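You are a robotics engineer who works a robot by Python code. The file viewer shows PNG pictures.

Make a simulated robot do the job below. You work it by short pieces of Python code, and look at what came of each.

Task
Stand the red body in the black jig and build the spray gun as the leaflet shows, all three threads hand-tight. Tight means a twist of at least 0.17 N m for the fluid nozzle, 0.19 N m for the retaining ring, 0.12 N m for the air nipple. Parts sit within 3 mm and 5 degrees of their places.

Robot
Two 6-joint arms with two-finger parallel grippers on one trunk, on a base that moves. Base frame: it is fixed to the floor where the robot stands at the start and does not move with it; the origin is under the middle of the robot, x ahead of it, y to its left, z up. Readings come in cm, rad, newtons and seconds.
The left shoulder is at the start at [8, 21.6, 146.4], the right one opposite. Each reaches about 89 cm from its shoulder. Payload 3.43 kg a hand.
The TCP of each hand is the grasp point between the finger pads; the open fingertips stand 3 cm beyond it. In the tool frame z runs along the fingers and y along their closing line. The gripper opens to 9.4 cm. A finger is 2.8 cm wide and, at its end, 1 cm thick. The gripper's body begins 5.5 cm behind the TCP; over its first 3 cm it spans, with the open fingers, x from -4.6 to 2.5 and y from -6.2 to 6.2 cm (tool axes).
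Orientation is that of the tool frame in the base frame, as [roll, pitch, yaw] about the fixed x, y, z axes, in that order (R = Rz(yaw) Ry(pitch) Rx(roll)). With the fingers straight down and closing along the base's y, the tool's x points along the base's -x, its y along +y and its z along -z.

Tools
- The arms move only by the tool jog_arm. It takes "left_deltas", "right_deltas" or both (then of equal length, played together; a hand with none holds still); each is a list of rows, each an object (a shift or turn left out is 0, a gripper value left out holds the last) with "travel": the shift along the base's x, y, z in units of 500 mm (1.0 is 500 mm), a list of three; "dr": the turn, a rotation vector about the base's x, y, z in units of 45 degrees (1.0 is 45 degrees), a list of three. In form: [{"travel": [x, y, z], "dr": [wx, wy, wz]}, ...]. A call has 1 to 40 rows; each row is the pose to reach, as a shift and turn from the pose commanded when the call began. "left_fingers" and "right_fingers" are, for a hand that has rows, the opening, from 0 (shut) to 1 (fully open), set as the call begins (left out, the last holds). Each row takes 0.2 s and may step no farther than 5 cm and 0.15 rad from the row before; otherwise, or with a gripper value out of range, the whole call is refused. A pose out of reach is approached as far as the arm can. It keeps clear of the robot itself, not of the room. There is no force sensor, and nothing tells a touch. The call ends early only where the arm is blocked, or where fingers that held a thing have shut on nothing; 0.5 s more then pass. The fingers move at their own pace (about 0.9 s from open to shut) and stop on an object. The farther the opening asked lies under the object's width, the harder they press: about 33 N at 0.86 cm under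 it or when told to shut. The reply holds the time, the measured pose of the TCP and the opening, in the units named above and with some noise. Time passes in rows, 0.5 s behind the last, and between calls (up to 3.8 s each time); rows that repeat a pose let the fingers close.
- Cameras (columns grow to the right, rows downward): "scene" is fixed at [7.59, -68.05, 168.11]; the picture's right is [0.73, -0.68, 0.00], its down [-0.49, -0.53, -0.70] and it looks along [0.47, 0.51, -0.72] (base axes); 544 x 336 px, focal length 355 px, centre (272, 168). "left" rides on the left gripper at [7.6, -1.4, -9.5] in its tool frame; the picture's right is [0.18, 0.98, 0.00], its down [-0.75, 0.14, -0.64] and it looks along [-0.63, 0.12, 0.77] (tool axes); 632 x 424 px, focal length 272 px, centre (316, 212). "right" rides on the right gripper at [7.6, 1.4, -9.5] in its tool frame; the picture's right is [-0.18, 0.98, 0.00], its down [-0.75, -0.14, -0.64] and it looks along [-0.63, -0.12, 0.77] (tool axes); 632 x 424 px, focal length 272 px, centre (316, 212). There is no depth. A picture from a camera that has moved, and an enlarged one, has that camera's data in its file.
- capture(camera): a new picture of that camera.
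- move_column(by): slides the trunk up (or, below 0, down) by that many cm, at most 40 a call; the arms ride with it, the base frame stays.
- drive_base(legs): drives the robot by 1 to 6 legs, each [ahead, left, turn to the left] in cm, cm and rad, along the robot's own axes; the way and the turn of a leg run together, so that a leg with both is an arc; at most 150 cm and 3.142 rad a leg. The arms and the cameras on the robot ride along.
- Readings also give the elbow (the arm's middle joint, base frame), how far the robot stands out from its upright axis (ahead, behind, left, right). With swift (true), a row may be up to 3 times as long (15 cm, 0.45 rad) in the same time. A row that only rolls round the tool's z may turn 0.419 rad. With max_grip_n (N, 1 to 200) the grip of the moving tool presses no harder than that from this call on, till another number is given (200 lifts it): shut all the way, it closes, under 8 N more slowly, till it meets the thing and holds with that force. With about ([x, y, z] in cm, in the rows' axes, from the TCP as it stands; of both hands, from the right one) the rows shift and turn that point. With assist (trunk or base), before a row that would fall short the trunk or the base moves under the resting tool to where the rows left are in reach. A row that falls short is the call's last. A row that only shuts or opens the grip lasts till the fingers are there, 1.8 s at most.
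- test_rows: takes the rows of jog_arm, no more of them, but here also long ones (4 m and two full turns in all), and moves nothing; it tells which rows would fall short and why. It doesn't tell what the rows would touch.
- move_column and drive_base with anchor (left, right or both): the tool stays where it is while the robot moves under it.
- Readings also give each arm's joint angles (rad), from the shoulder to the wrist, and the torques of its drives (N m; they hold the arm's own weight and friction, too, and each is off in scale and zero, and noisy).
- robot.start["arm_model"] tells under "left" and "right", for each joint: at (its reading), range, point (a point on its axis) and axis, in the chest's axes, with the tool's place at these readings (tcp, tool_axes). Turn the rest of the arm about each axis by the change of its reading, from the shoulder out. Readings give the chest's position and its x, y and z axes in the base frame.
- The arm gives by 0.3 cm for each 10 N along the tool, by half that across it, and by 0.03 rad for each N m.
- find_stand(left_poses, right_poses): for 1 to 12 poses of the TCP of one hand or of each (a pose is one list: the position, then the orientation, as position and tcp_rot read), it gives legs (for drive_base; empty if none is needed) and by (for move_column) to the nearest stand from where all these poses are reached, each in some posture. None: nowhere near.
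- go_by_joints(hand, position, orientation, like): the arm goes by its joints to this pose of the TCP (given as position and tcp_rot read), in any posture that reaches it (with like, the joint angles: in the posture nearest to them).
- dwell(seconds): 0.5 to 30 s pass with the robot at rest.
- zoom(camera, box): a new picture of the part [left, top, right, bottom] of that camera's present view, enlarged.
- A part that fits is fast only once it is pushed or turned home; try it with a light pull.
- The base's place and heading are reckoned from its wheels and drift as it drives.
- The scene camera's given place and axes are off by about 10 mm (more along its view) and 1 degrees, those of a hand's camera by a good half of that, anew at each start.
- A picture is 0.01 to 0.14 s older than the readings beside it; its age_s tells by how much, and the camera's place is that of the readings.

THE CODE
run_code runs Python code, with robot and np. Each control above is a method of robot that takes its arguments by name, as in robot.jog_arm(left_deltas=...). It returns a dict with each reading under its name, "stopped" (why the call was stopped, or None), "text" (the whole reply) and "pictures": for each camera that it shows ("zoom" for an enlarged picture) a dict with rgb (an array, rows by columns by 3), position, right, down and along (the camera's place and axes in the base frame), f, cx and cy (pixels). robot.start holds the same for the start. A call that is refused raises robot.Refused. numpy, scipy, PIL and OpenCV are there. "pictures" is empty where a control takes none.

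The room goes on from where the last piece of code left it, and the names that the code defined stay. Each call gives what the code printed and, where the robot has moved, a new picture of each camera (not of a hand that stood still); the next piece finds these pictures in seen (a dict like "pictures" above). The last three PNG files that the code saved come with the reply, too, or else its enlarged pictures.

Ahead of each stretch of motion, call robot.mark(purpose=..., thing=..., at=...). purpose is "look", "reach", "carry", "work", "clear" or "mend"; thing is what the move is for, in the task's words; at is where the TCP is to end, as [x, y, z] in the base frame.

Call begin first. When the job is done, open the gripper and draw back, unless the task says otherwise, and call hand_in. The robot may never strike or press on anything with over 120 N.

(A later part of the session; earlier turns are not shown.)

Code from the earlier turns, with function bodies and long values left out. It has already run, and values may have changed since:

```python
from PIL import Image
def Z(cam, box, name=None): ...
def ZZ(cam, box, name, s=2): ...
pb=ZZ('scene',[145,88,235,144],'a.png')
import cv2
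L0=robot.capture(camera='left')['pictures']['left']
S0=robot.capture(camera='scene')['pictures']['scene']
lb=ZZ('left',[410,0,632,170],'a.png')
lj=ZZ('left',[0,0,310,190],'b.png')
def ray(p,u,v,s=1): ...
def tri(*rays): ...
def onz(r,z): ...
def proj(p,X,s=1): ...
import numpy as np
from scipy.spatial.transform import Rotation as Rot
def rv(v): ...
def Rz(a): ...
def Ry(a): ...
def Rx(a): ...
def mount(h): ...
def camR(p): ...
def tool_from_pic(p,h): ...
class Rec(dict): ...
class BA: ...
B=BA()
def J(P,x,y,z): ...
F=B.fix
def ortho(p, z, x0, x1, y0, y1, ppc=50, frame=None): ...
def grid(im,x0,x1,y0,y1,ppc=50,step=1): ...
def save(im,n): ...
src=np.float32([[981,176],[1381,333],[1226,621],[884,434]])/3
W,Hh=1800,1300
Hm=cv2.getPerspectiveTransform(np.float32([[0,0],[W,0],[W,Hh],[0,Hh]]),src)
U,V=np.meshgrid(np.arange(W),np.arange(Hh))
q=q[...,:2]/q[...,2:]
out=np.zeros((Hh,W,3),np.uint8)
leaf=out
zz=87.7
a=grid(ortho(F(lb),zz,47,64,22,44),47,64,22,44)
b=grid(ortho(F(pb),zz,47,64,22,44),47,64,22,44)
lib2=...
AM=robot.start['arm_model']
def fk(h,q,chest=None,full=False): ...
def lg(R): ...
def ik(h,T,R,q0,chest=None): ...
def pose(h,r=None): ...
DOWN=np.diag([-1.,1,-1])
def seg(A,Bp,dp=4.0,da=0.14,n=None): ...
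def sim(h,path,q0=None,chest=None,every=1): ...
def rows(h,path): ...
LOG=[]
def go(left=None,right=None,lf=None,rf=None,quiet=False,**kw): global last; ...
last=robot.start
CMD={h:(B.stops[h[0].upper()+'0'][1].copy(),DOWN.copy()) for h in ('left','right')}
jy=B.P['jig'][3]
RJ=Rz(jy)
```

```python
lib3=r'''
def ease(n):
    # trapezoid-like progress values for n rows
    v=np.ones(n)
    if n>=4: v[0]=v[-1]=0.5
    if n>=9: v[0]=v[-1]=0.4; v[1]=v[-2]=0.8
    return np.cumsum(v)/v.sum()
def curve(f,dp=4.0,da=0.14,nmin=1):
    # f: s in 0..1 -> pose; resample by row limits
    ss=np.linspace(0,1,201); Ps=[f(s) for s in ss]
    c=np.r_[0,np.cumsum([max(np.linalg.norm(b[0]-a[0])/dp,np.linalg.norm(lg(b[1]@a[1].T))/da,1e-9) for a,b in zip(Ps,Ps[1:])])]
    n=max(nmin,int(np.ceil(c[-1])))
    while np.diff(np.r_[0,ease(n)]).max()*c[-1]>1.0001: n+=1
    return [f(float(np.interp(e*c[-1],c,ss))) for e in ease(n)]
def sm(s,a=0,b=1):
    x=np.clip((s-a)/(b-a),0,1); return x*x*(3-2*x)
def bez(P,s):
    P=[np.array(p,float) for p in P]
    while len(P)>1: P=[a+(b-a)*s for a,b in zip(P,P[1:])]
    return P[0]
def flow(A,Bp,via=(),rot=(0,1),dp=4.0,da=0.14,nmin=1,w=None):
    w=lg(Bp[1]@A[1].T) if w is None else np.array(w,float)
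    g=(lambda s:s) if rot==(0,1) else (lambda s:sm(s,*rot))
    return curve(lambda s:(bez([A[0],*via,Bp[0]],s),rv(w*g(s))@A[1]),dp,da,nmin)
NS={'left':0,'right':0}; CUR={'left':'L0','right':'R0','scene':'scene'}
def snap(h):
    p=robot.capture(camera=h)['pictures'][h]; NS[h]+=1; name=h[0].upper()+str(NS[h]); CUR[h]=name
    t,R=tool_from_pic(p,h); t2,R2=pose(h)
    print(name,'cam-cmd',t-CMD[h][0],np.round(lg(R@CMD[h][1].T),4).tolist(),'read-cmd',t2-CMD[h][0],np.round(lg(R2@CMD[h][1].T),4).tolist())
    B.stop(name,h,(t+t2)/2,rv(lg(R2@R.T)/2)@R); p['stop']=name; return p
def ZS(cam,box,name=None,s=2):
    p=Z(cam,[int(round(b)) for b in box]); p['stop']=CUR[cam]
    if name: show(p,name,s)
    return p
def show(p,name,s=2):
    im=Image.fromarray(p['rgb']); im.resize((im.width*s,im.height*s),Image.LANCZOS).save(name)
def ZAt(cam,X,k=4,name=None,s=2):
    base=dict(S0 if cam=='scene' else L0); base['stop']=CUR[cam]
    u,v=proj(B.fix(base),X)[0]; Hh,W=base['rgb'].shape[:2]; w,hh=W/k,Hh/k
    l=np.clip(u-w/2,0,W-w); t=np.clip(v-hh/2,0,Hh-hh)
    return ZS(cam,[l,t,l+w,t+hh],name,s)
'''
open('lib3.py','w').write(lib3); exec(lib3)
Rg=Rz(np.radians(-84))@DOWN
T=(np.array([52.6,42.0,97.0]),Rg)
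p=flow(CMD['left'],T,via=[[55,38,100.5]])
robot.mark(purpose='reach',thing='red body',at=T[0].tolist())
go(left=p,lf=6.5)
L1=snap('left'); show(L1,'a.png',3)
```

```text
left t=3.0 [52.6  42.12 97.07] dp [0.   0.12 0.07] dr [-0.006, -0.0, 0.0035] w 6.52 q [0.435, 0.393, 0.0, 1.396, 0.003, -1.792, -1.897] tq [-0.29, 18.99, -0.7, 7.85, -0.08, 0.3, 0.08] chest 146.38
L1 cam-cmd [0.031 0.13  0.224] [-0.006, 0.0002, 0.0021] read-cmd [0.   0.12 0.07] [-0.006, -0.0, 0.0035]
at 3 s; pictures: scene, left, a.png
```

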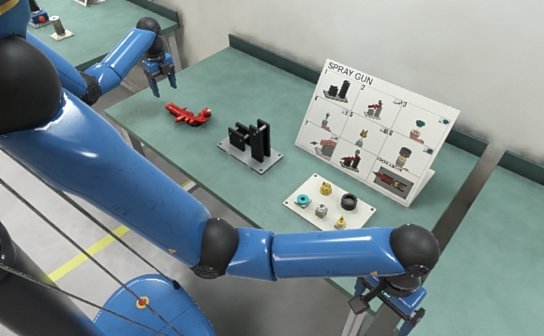

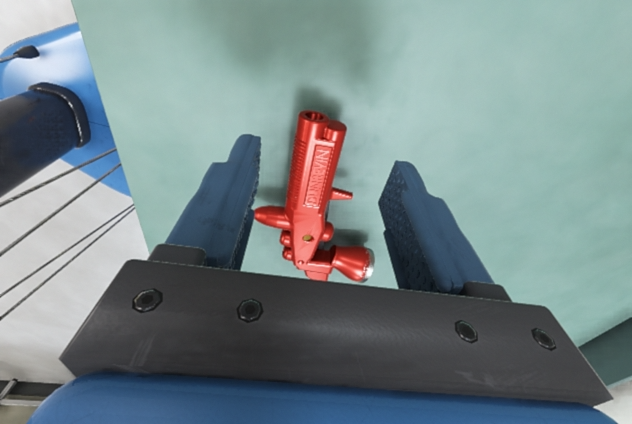

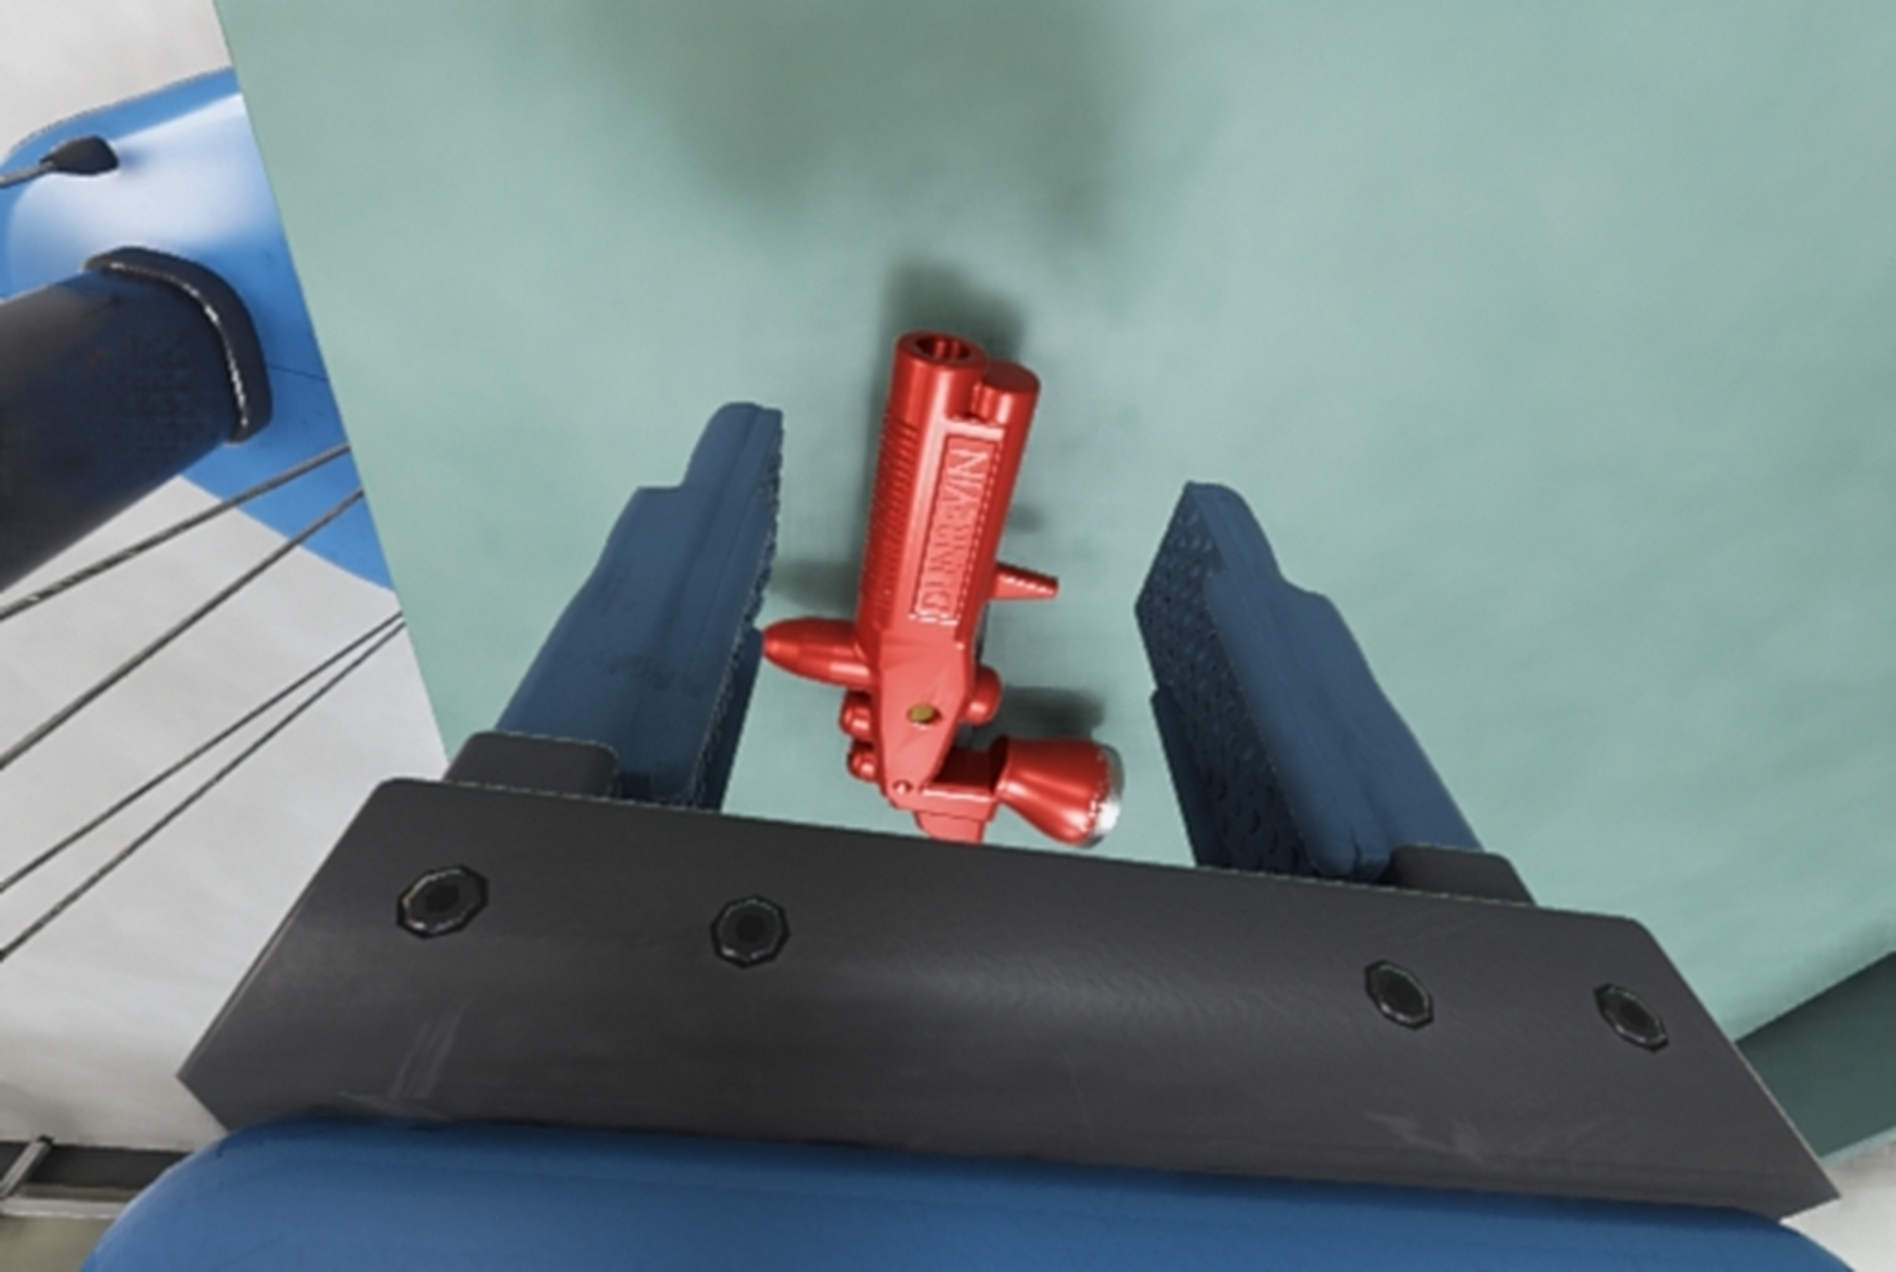

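```python
print(last['text'])
t,R=fk('left',last['left_joint angles']); print(t-CMD['left'][0],lg(R@CMD['left'][1].T))
print(seen['left']['position'],L1['position'],last['pictures'].keys())
l1a=ZS('left',[235,100,405,214],'a.png'); l1b=ZS('left',[235,175,405,289],'b.png')
s1=ZS('scene',[130,45,220,101],'c.png',3)
```

```text
clock: 3.0
left_position: [52.6, 42.12, 97.07]
left_tcp_rot: [-3.141, 0.006, 1.679]
left_grip_width: 6.52
left_joint angles: [0.435, 0.393, 0.0, 1.396, 0.003, -1.792, -1.897]
left_joint torques: [-0.29, 18.99, -0.7, 7.85, -0.08, 0.3, 0.08]
left_elbow: [23.53, 28.74, 114.07]
right_position: [42.06, -59.88, 99.82]
right_tcp_rot: [3.141, 0.0, 3.141]
right_grip_width: 9.41
right_joint angles: [0.843, 0.471, 0.0, 1.361, 0.0, -1.833, -0.843]
right_joint torques: [0.15, 17.1, 0.46, 7.1, 0.18, 0.11, 0.01]
right_elbow: [20.99, -36.46, 115.7]
left joints allow a turn about the tool's z of: [1.047, -4.887]
trunk travel left (down, up): [-79.5, 4.5]
robot x, y, heading: [0.0, -0.21, 0.004]
stands out: [57.6, 33.2, 52.4, 66.1]
chest position: [0.05, -0.09, 146.38]
chest axes: [[1.0, 0.0, -0.0002], [0.0, 1.0, 0.0], [0.0002, 0.0, 1.0]]
[-0.07   0.101  0.109] [-0.004  0.001  0.003]
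[ 50.41  49.58 106.68] [ 50.41  49.58 106.68] dict_keys([])
at 3 s; pictures: a.png, b.png, c.png
```

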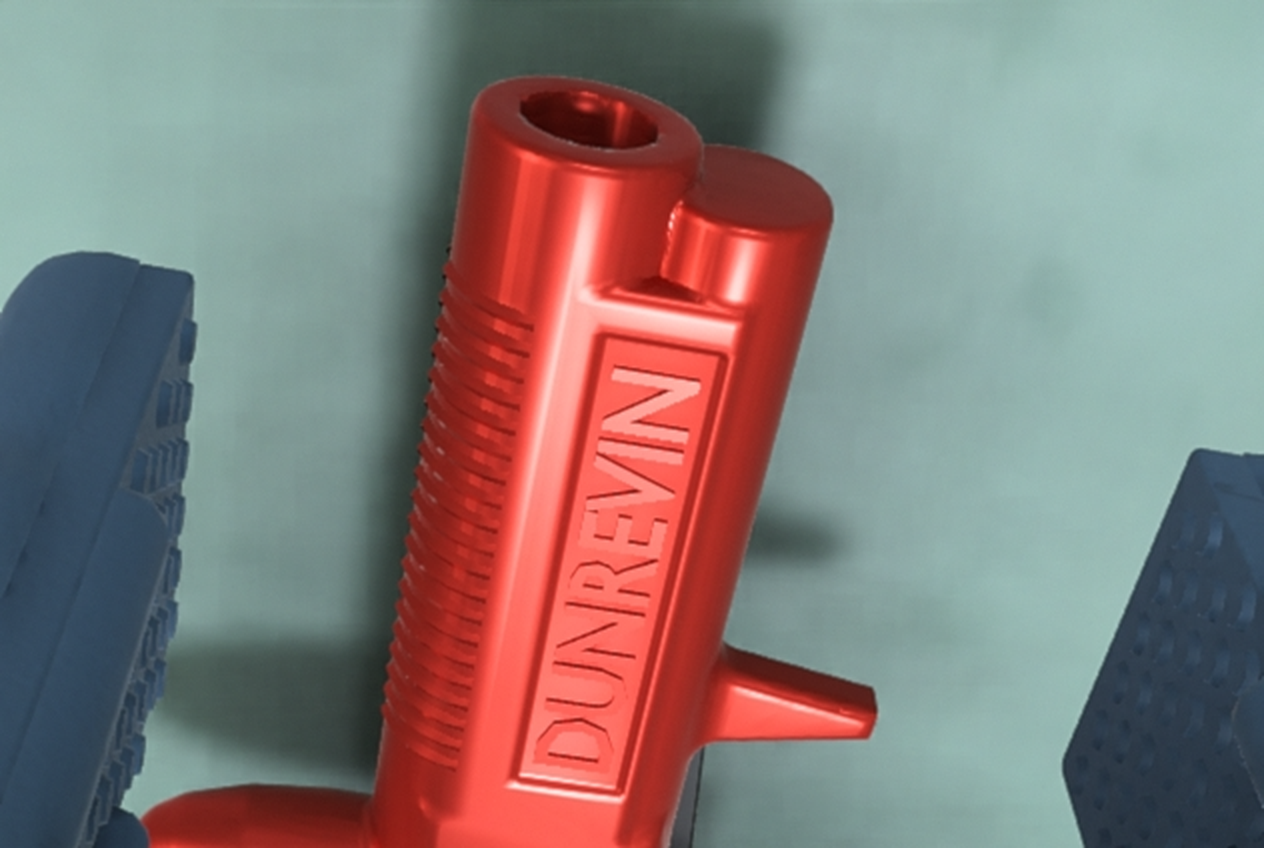

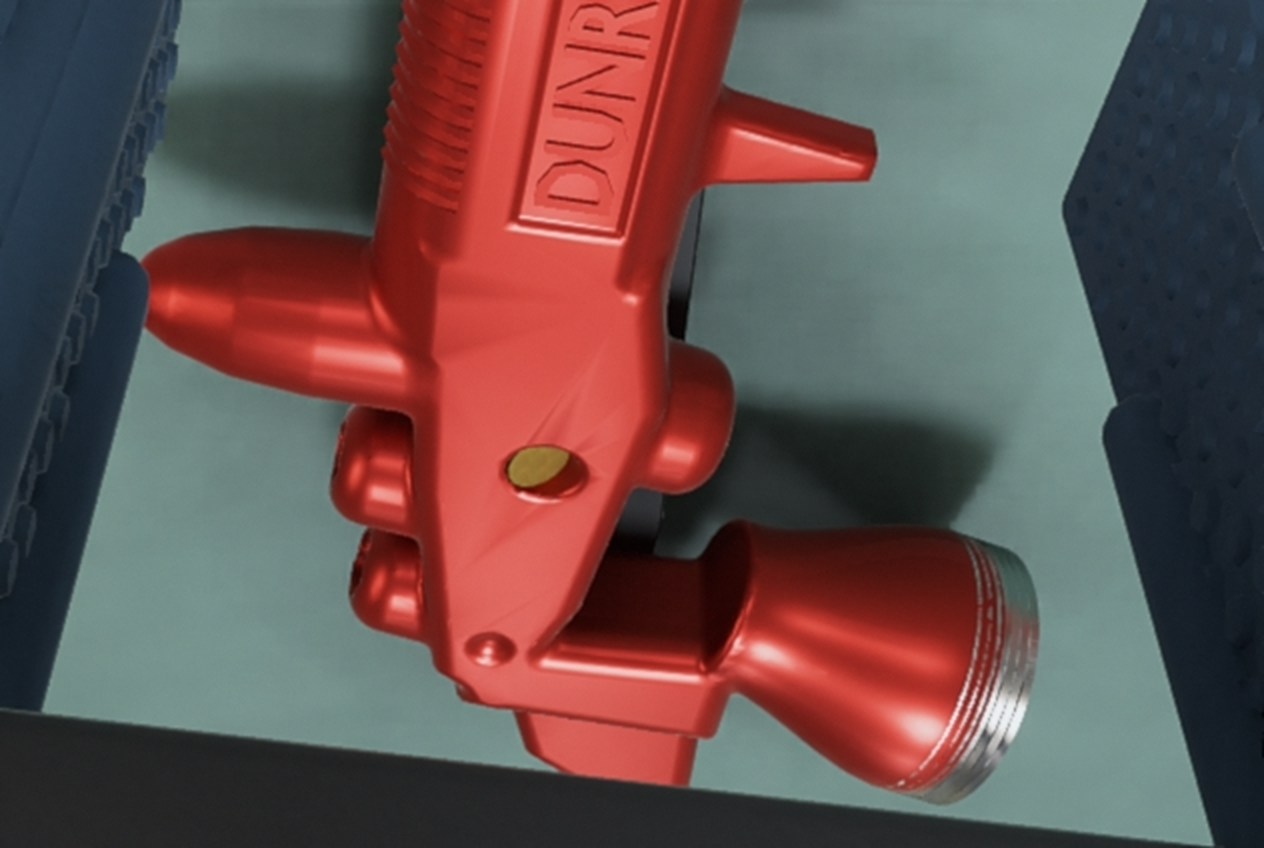

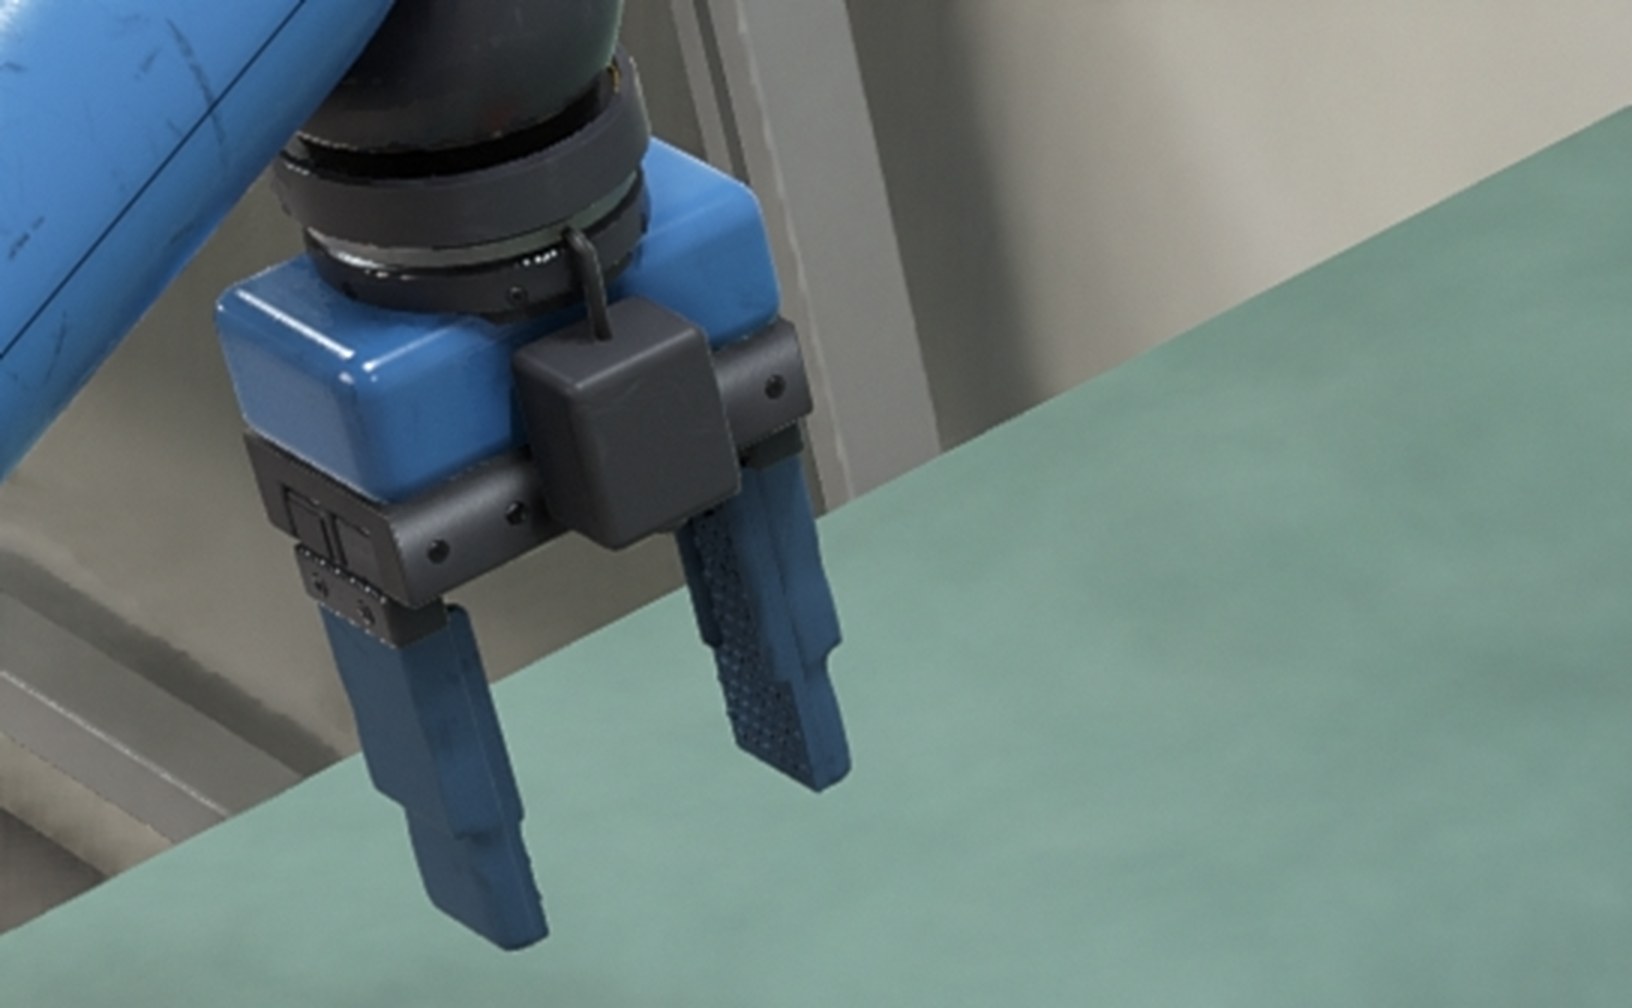

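```python
def snap(h):
    p=robot.capture(camera=h)['pictures'][h]; NS[h]+=1; name=h[0].upper()+str(NS[h]); CUR[h]=name
    E=[tool_from_pic(p,h),pose(h),fk(h,last[h+'_joint angles'])]
    ws=[0.4,0.4,0.2]
    t=sum(w*e[0] for w,e in zip(ws,E)); d=[lg(e[1]@CMD[h][1].T) for e in E]; R=rv(sum(w*x for w,x in zip(ws,d)))@CMD[h][1]
    print(name,'est-cmd',t-CMD[h][0],np.round(lg(R@CMD[h][1].T),4).tolist(),'|',[np.round(e[0]-CMD[h][0],2).tolist() for e in E])
    B.stop(name,h,t,R,0.035,0.001); p['stop']=name; return p
NS['left']=0; L1=snap('left')
for i,(k,sg) in enumerate([(2,-1),(1,-1),(1,1),(2,1)]): B.pts['b%d'%(i+1)]=lambda P,k=k,sg=sg:[-P['scr'][0],sg*P['scr'][k],P['scr'][3]]
for n,uv in dict(b1=(437,551),b2=(516,513),b4=(773,386)).items(): B.add(s1,3,n,*uv,sig=2,on='L1')
for n,a,b,c in [('hole',(517,310),(842,376),(l1b,545,472)),('rivet',(589,356),(613,345),(l1b,490,650)),('label1',(421,274),(1152,320),(l1a,508,786)),('label2',(448,257),(1088,420),(l1a,621,797))]:
    B.free(n,tri(ray(F(pb),*a,2),ray(F(lb),*b,2))[0]); B.add(pb,2,n,*a,sig=2); B.add(lb,2,n,*b,sig=2.5); B.add(c[0],2,n,*c[1:],sig=2.5)
B.solve(); B.show('scene_t','scene_r','left_t','left_r','n_L0','n_L1','jig','js','jt','pins','p_hole','p_rivet','p_label1','p_label2')
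zz=87.7
m=np.maximum(ortho(F(l1a),zz,48,64,23,45,70),0); m2=ortho(F(l1b),zz,48,64,23,45,70); k=ortho(dict(F(l1a),rgb=np.full_like(l1a['rgb'],255)),zz,48,64,23,45,70)<255; m[k]=m2[k]
save(grid(m,48,64,23,45,70),'a.png'); save(grid(ortho(F(lb),zz,48,64,23,45,70),48,64,23,45,70),'b.png')
```

```text
L1 est-cmd [-0.002  0.12   0.139] [-0.0056, 0.0003, 0.0029] | [[0.03, 0.13, 0.22], [0.0, 0.12, 0.07], [-0.07, 0.1, 0.11]]
cost 75.2 nobs 192 it 4
scene_t [-0.5274, -0.0593, 0.7662] +- [0.1207, 0.2001, 0.1361]
scene_r [-0.0008, -0.0159, 0.0041] +- [0.0018, 0.0011, 0.001]
left_t [-0.4956, -0.3946, 0.489] +- [0.0347, 0.0111, 0.0694]
left_r [0.0071, 0.0022, 0.0015] +- [0.0017, 0.0012, 0.001]
n_L0 [0.0045, 0.027, 0.015, -0.0001, 0.0004, -0.0006] +- [0.025, 0.0272, 0.0258, 0.0009, 0.001, 0.0009]
n_L1 [-0.0127, -0.03, -0.025, -0.0, -0.0002, -0.0001] +- [0.0294, 0.0324, 0.0297, 0.001, 0.001, 0.001]
jig [60.2454, 3.7211, 86.077, 0.1106] +- [0.0432, 0.0371, 0.0746, 0.0014]
js [2.2743, 1.208, 7.1725, 0.6371, 6.9427] +- [0.0109, 0.0195, 0.0242, 0.025, 0.0288]
jt [2.2507, 1.2063, -3.0426, -7.5507, 13.4342] +- [0.0134, 0.0169, 0.0268, 0.0261, 0.0431]
pins [6.1441, 5.2454, 1.3353, 4.8577, -5.2734, 11.1432, -6.4094, 12.6816] +- [0.0325, 0.0508, 0.0337, 0.0456, 0.0659, 0.0749, 0.0656, 0.0753]
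p_hole [54.4716, 31.8013, 88.5555] +- [0.0364, 0.0447, 0.0725]
p_rivet [54.6957, 28.3883, 88.5953] +- [0.0371, 0.0445, 0.0746]
p_label1 [53.0806, 35.3781, 88.5944] +- [0.0359, 0.0447, 0.071]
p_label2 [54.3146, 35.586, 88.5768] +- [0.0357, 0.0444, 0.0713]
at 3 s; pictures: a.png, b.png
```

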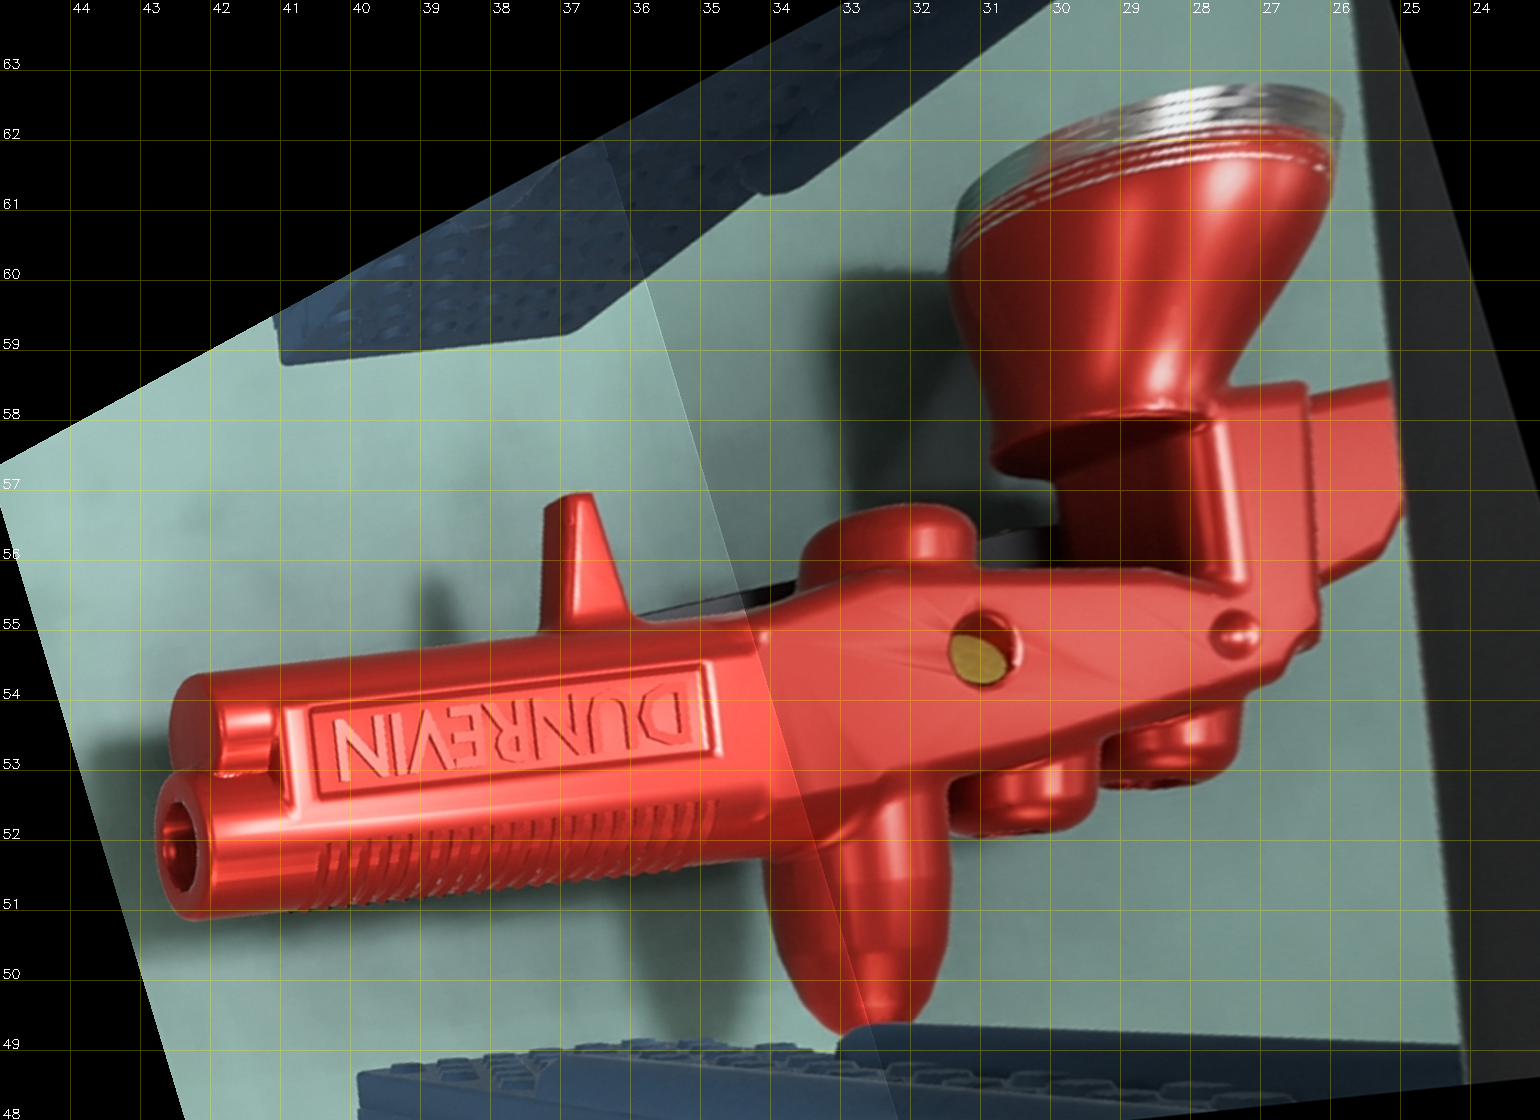

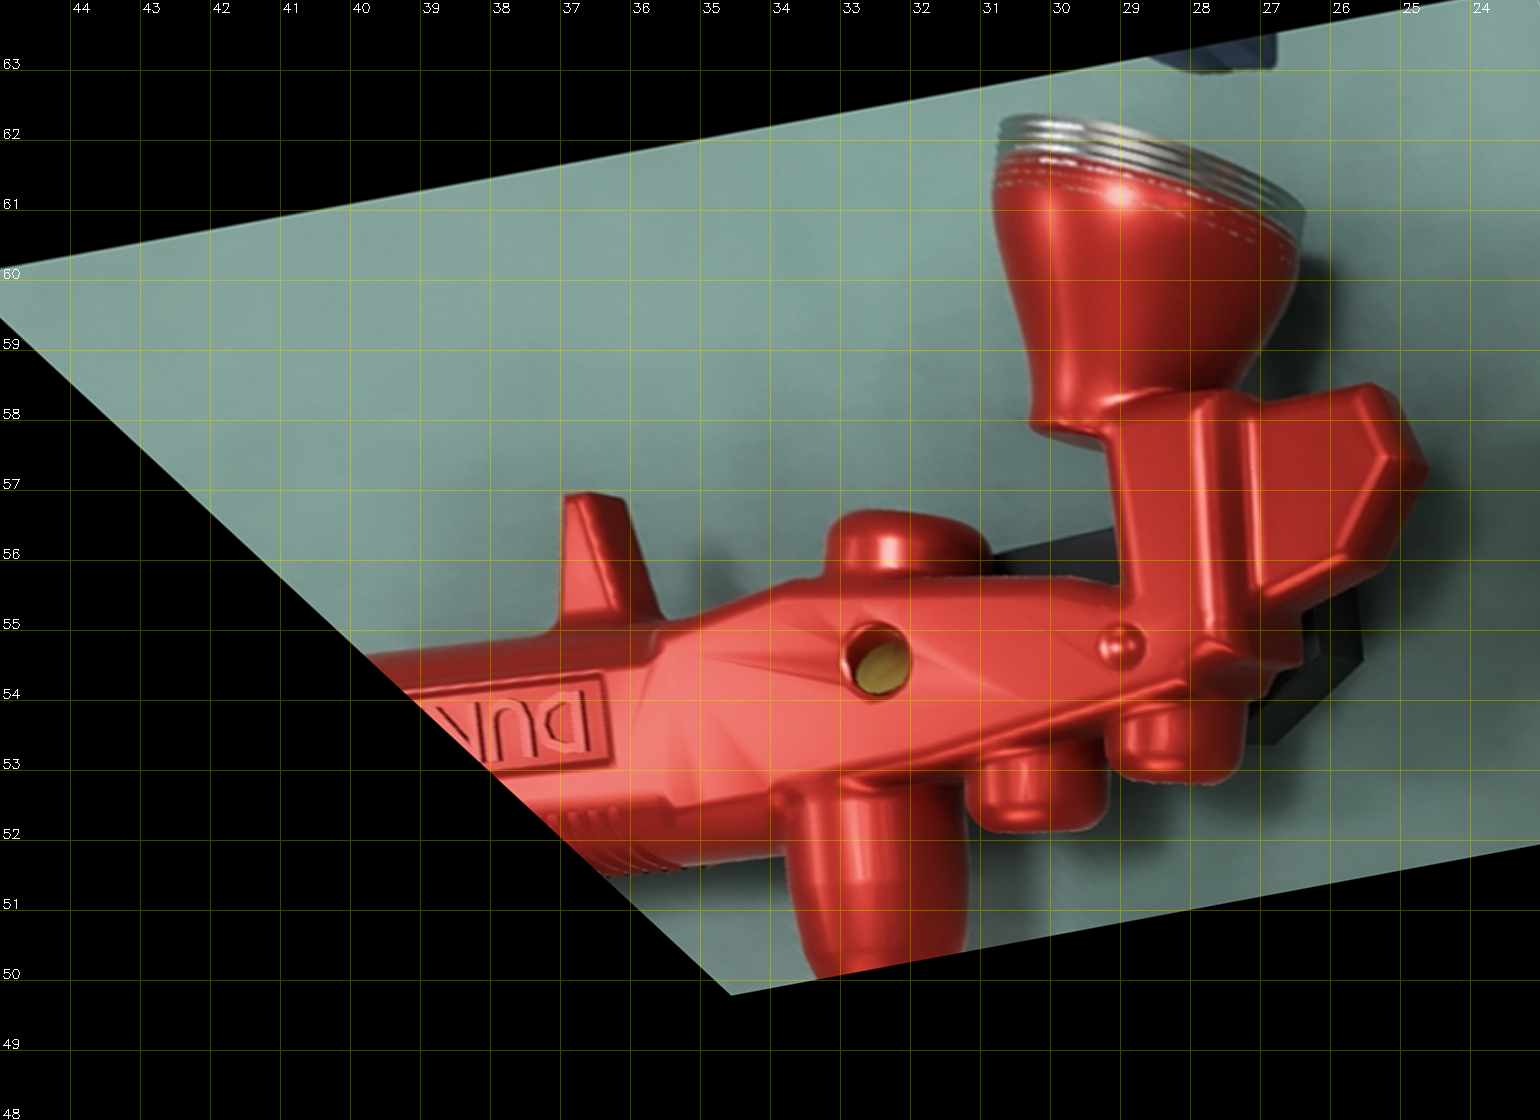

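```python
lib4=r'''
from scipy.ndimage import map_coordinates, gaussian_filter
def cpts(c,R,r,th): return np.asarray(c)+r*(np.outer(np.cos(th),R[:,0])+np.outer(np.sin(th),R[:,1]))
def pj_(cam,pic,X):
    x=(np.atleast_2d(X)-cam[0])@cam[1]; return np.c_[pic['cx']+pic['f']*x[:,0]/x[:,2],pic['cy']+pic['f']*x[:,1]/x[:,2]]-0.5
TH=np.linspace(0,2*np.pi,361)[:-1]
def cdist(cam,pic,circ,uv):
    q=pj_(cam,pic,cpts(*circ,TH)); i=np.argmin(((uv[:,None]-q[None])**2).sum(-1),1)
    t=q[(i+1)%360]-q[i-1]; t/=np.linalg.norm(t,axis=1)[:,None]; d=uv-q[i]
    return d[:,0]*t[:,1]-d[:,1]*t[:,0]
CO={}
def addcirc(key,pic,cf,uv,sc=1,sig=0.7):
    uv=(np.array(uv,float)+0.5)/sc-0.5; sg=sig*np.sqrt(max(1,len(uv)/8))
    B.extra[key]=lambda P:cdist(B.cam(P,pic),pic,cf(P),uv)/sg
    CO[key]=(pic,cf,uv)
def refine(pic,uv,sc=2,w=3,n=None,closed=False,blur=0.8):
    # snap hand-picked points (ordered along a curve) to the strongest colour edge; uses an ellipse fit for normals
    uv=(np.array(uv,float)+0.5)/sc-0.5
    (cx,cy),(a,b),an=cv2.fitEllipseDirect(uv.astype(np.float32)); an=np.radians(an); Q=np.array([[np.cos(an),-np.sin(an)],[np.sin(an),np.cos(an)]])
    l=(uv-[cx,cy])@Q; nr=(l/np.array([a*a,b*b]))@Q.T; nr/=np.linalg.norm(nr,axis=1)[:,None]
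    return edge_at(pic,uv,nr,w,blur)
def edge_at(pic,uv,nr,w=3,blur=0.8,ch=None,pol=0):
    im=gaussian_filter(pic['rgb'].astype(float),(blur,blur,0)); s=np.arange(-w,w+.01,0.1); out=[]
    for p,n in zip(uv,nr):
        t=np.array([-n[1],n[0]]); pr=0
        for k in (-1.5,0,1.5):
            q=p+k*t+s[:,None]*n; pr=pr+np.stack([map_coordinates(im[...,c],[q[:,1],q[:,0]],order=1,mode='nearest') for c in range(3)],1)
        g=np.gradient(gaussian_filter(pr,(5,0),mode='nearest'),axis=0)
        g=np.linalg.norm(g,axis=1) if ch is None else g@np.array(ch,float)
        out.append(p+s[np.argmax(g)]*n)
    return np.array(out)
def find(pic,circ,arcs=((0,360),),w=4,step=8,ch=None):
    # arcs: image-direction of the outward normal in degrees (0 = right, 90 = down)
    cam=B.cam(B.P,pic); th=np.radians(np.arange(0,360,step)); q=pj_(cam,pic,cpts(*circ,th)); t=pj_(cam,pic,cpts(*circ,th+0.01))-q
    n=np.c_[t[:,1],-t[:,0]]; n/=np.linalg.norm(n,axis=1)[:,None]; n*=np.sign(((q-q.mean(0))*n).sum(1))[:,None]
    a=np.degrees(np.arctan2(n[:,1],n[:,0])); m=np.zeros(len(a),bool)
    for a0,a1 in arcs: m|=((a-a0)%360)<=(a1-a0)
    Hh,W=pic['rgb'].shape[:2]; m&=(q[:,0]>w+2)&(q[:,0]<W-w-3)&(q[:,1]>w+2)&(q[:,1]<Hh-w-3)
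    return edge_at(pic,q[m],n[m],w,ch=ch)
def draw(pic,circs=(),pts=(),lines=(),name=None,s=2,keys=True,crop=None):
    im=cv2.resize(pic['rgb'],None,fx=s,fy=s,interpolation=cv2.INTER_CUBIC); cam=B.cam(B.P,pic)
    T=lambda q:np.round(((q+0.5)*s-0.5)*16).astype(np.int32)
    cols=[(0,255,0),(255,0,255),(0,255,255),(255,255,0),(255,128,0),(0,128,255)]
    for i,c in enumerate(circs): cv2.polylines(im,[T(pj_(cam,pic,cpts(*c,TH)))],True,cols[i%6],1,cv2.LINE_AA,4)
    for i,l in enumerate(lines): cv2.polylines(im,[T(pj_(cam,pic,np.array(l)))],False,cols[i%6],1,cv2.LINE_AA,4)
    for X in pts: cv2.circle(im,tuple(int(v) for v in T(pj_(cam,pic,X))[0]),48,(0,255,0),1,cv2.LINE_AA,4)
    if keys:
        for k,(p,cf,uv) in CO.items():
            if p is pic and k in B.extra:
                cv2.polylines(im,[T(pj_(cam,pic,cpts(*cf(B.P),TH)))],True,(0,255,0),1,cv2.LINE_AA,4)
                for q in T(uv): cv2.circle(im,(int(q[0]),int(q[1])),32,(0,0,255),-1,cv2.LINE_AA,4)
    if crop: im=im[crop[1]:crop[3],crop[0]:crop[2]]
    if name: save(im,name)
    return im
def rms(*ks):
    for k in (ks or CO):
        if k in B.extra:
            p,cf,uv=CO[k]; d=cdist(B.cam(B.P,p),p,cf(B.P),uv); print(k,len(d),'rms px %.2f'%np.sqrt((d**2).mean()),end=' | ')
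    print()
'''
open('lib4.py','w').write(lib4); exec(lib4)
# body frame: origin port centre on end face, y along handle outward, z toward head side, x flat normal
LIE=np.array([[0,0,1],[0,1,0],[-1,0,0.]])
B.par('b0',[51.9,42.3,87.5,np.radians(6.3)])
B.par('bg',[-14.7,8.3,np.radians(15),1.78,0.6]) # head centre y,z, tilt, radius, port radius
def bp0(P): b=P['b0']; return b[:3],Rz(b[3])@LIE
def headc(P,bp,dz=0,r=None):
    t,R=bp; g=P['bg']; Rh=R@Rx(g[2]); return t+R@np.array([0,g[0],g[1]])+Rh[:,2]*dz,Rh,(g[3] if r is None else r)
def portc(P,bp,r=None,d=0):
    t,R=bp; return t+R[:,1]*d,R@Rx(-np.pi/2),(P['bg'][4] if r is None else r)
addcirc('port1',l1a,lambda P:portc(P,bp0(P)),[(521,108),(530,96),(550,91),(575,90),(600,94),(628,104),(650,119),(658,133),(650,145),(630,150),(605,149),(575,143),(548,133),(530,121)],2,1)
addcirc('h1',l1b,lambda P:headc(P,bp0(P)),refine(l1b,[(1012,550),(1027,570),(1036,598),(1039,635),(1035,675),(1024,715),(1008,748),(987,776),(965,796),(948,803)]),1,1)
addcirc('h0',lb,lambda P:headc(P,bp0(P)),refine(lb,[(249,720),(258,738),(280,760),(310,781),(345,800),(380,814),(410,823),(435,823)]),1,1)
addcirc('hs',pb,lambda P:headc(P,bp0(P)),refine(pb,[(758,233),(770,243),(783,260),(795,285),(803,310),(806,330),(803,342)]),1,1)
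# handle direction from label long edge and silhouettes
B.free('label3',[52.6,40.9,88.58]); B.add(l1a,2,'label3',596,335); B.free('label4',[53.8,41,88.58]); B.add(l1a,2,'label4',730,353)
B.extra['flat']=lambda P:np.array([P['p_label3'][2]-P['p_label1'][2],P['p_label4'][2]-P['p_label2'][2]])/0.01
B.extra['dir']=lambda P:np.array([(P['p_label3']-P['p_label1'])@bp0(P)[1][:,2],(P['p_label4']-P['p_label2'])@bp0(P)[1][:,2]])/0.02
B.solve(); rms(); B.show('b0','bg','p_label3','p_label4','p_hole','left_t','left_r','jig'); print(np.degrees([B.P['b0'][3],B.P['bg'][2]]))
draw(l1b,name='a.png'); draw(l1a,circs=[portc(B.P,bp0(B.P),1.08),portc(B.P,bp0(B.P),1.08,-8)],name='b.png'); draw(lb,name='c.png');
```

```text
cost 92.4 nobs 196 it 4
port1 14 rms px 0.56 | h1 10 rms px 0.41 | h0 8 rms px 0.82 | hs 7 rms px 0.96 | 
b0 [51.9277, 42.3492, 87.4457, 0.1138] +- [0.0354, 0.0397, 0.0723, 0.0045]
bg [-14.8403, 8.0386, 0.2784, 1.8768, 0.6548] +- [0.0574, 0.0663, 0.016, 0.0265, 0.0115]
p_label3 [52.4437, 40.826, 88.5814] +- [0.0345, 0.0424, 0.0713]
p_label4 [53.7, 41.007, 88.5669] +- [0.0344, 0.0421, 0.0715]
p_hole [54.4696, 31.8069, 88.5416] +- [0.0363, 0.0443, 0.072]
left_t [-0.5076, -0.3918, 0.4938] +- [0.0343, 0.0108, 0.0692]
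left_r [0.0076, 0.002, 0.0015] +- [0.0017, 0.0011, 0.001]
jig [60.2532, 3.7204, 86.0787, 0.1109] +- [0.0421, 0.0369, 0.0744, 0.0013]
[ 6.518 15.95 ]
at 3 s; pictures: a.png, b.png, c.png
```

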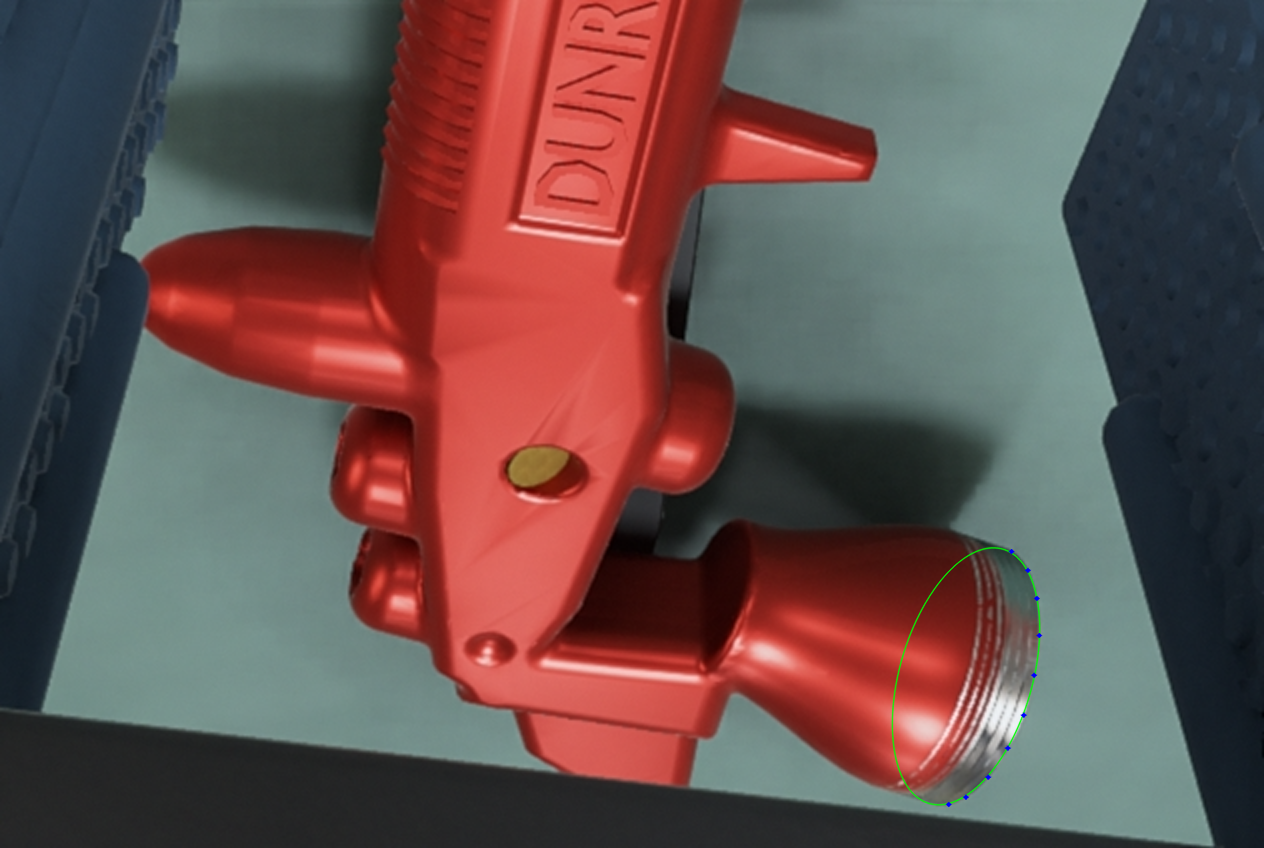

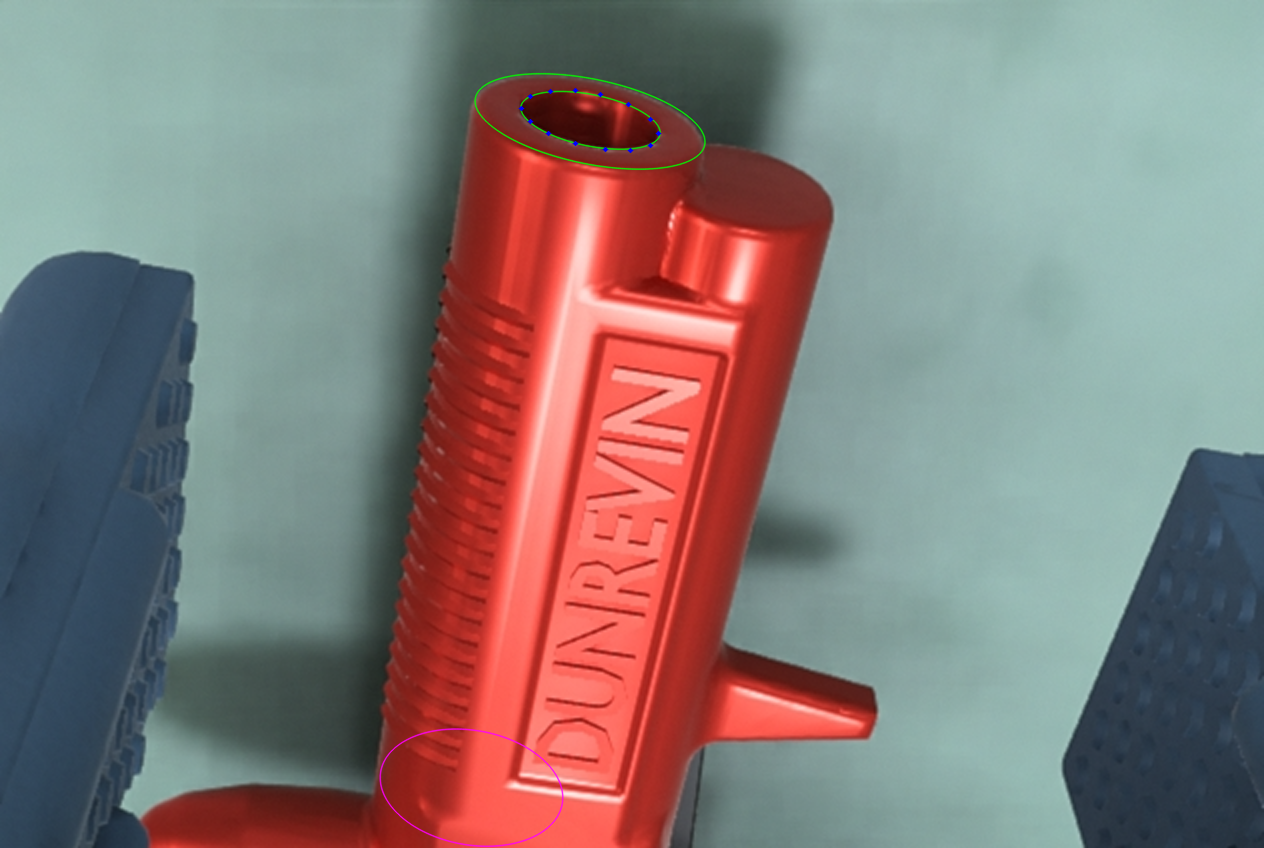

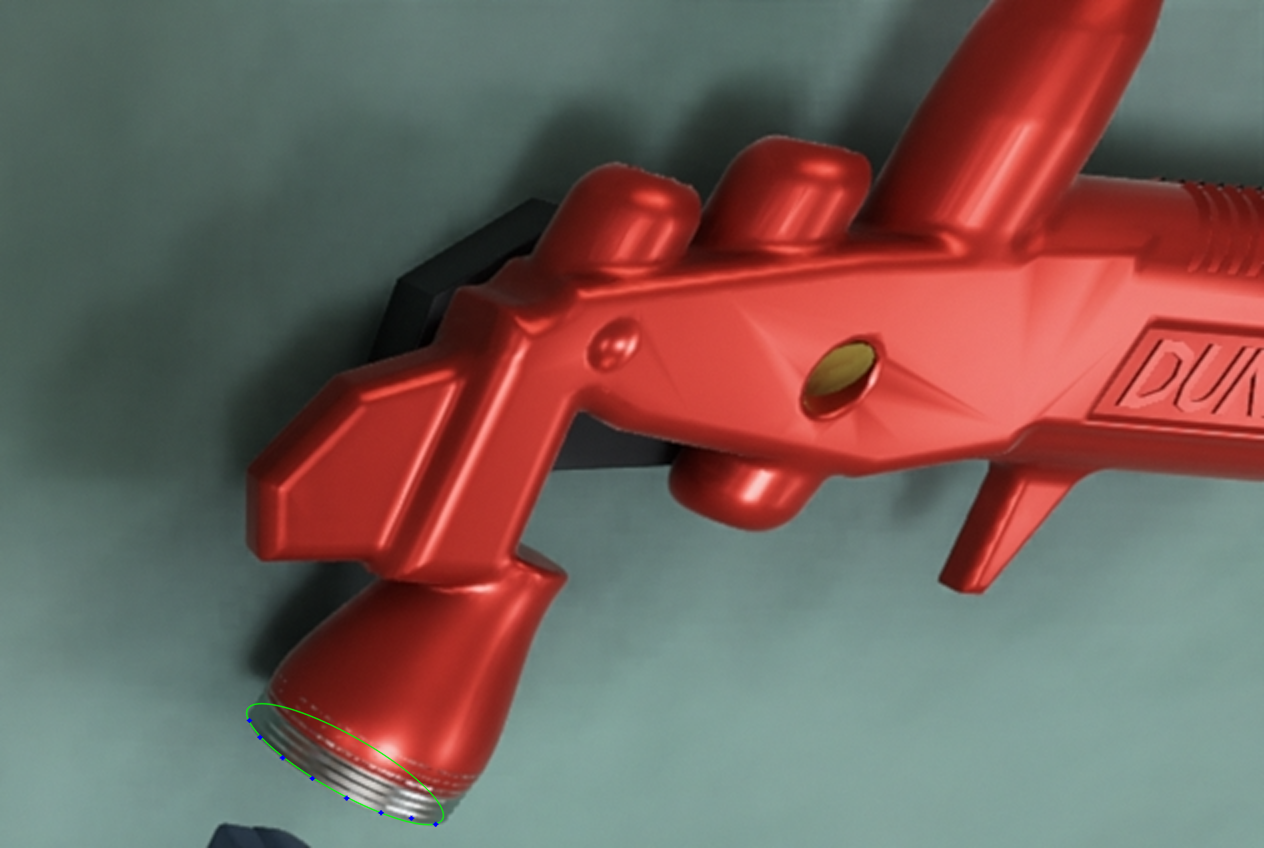

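```python
def seat(y,z,a): return J(B.P,0,y,z), Rz(B.P['jig'][3])@Rx(-np.radians(a))
def overlay(y,z,a,name,ppc=65):
    t0,Rb=bp0(B.P); y0,y1,z0,z1=-9,14,2,20
    ys=y1-(np.arange(int((y1-y0)*ppc))+0.5)/ppc; zs=z1-(np.arange(int((z1-z0)*ppc))+0.5)/ppc
    Y,Zg=np.meshgrid(ys,zs); Pb=(np.c_[np.zeros(Y.size),Y.ravel()-y,Zg.ravel()-z])@Rx(-np.radians(a)); Pw=t0+Pb@Rb.T
    def rm(p): uv=proj(F(p),Pw).astype(np.float32).reshape(Y.shape+(2,)); return cv2.remap(p['rgb'],uv[...,0],uv[...,1],cv2.INTER_LINEAR)
    A,Bb,C=rm(l1a),rm(l1b),rm(lb); im=np.where((Y>3)[...,None],A,np.where(((Y>-1.0)|(Zg<6))[...,None],Bb,C))
    im=grid(im,z0,z1,y0,y1,ppc); f=lambda y,z:(int((y1-y)*ppc),int((z1-z)*ppc))
    for py,pz in B.P['pins'].reshape(4,2): cv2.circle(im,f(py,pz),int(0.4*ppc),(0,0,255),2)
    for k in ('js','jt'): j=B.P[k]; cv2.rectangle(im,f(j[2],j[4]),f(j[3],0),(0,0,0),1)
    save(im,name)
overlay(10.1,5.65,15.5,'a.png')
print(np.linalg.norm(onz(ray(F(lj),845,440,2),91.32)-onz(ray(F(lj),899,440,2),91.32)))
```

```text
0.8456685650663144
at 3 s; pictures: a.png
```

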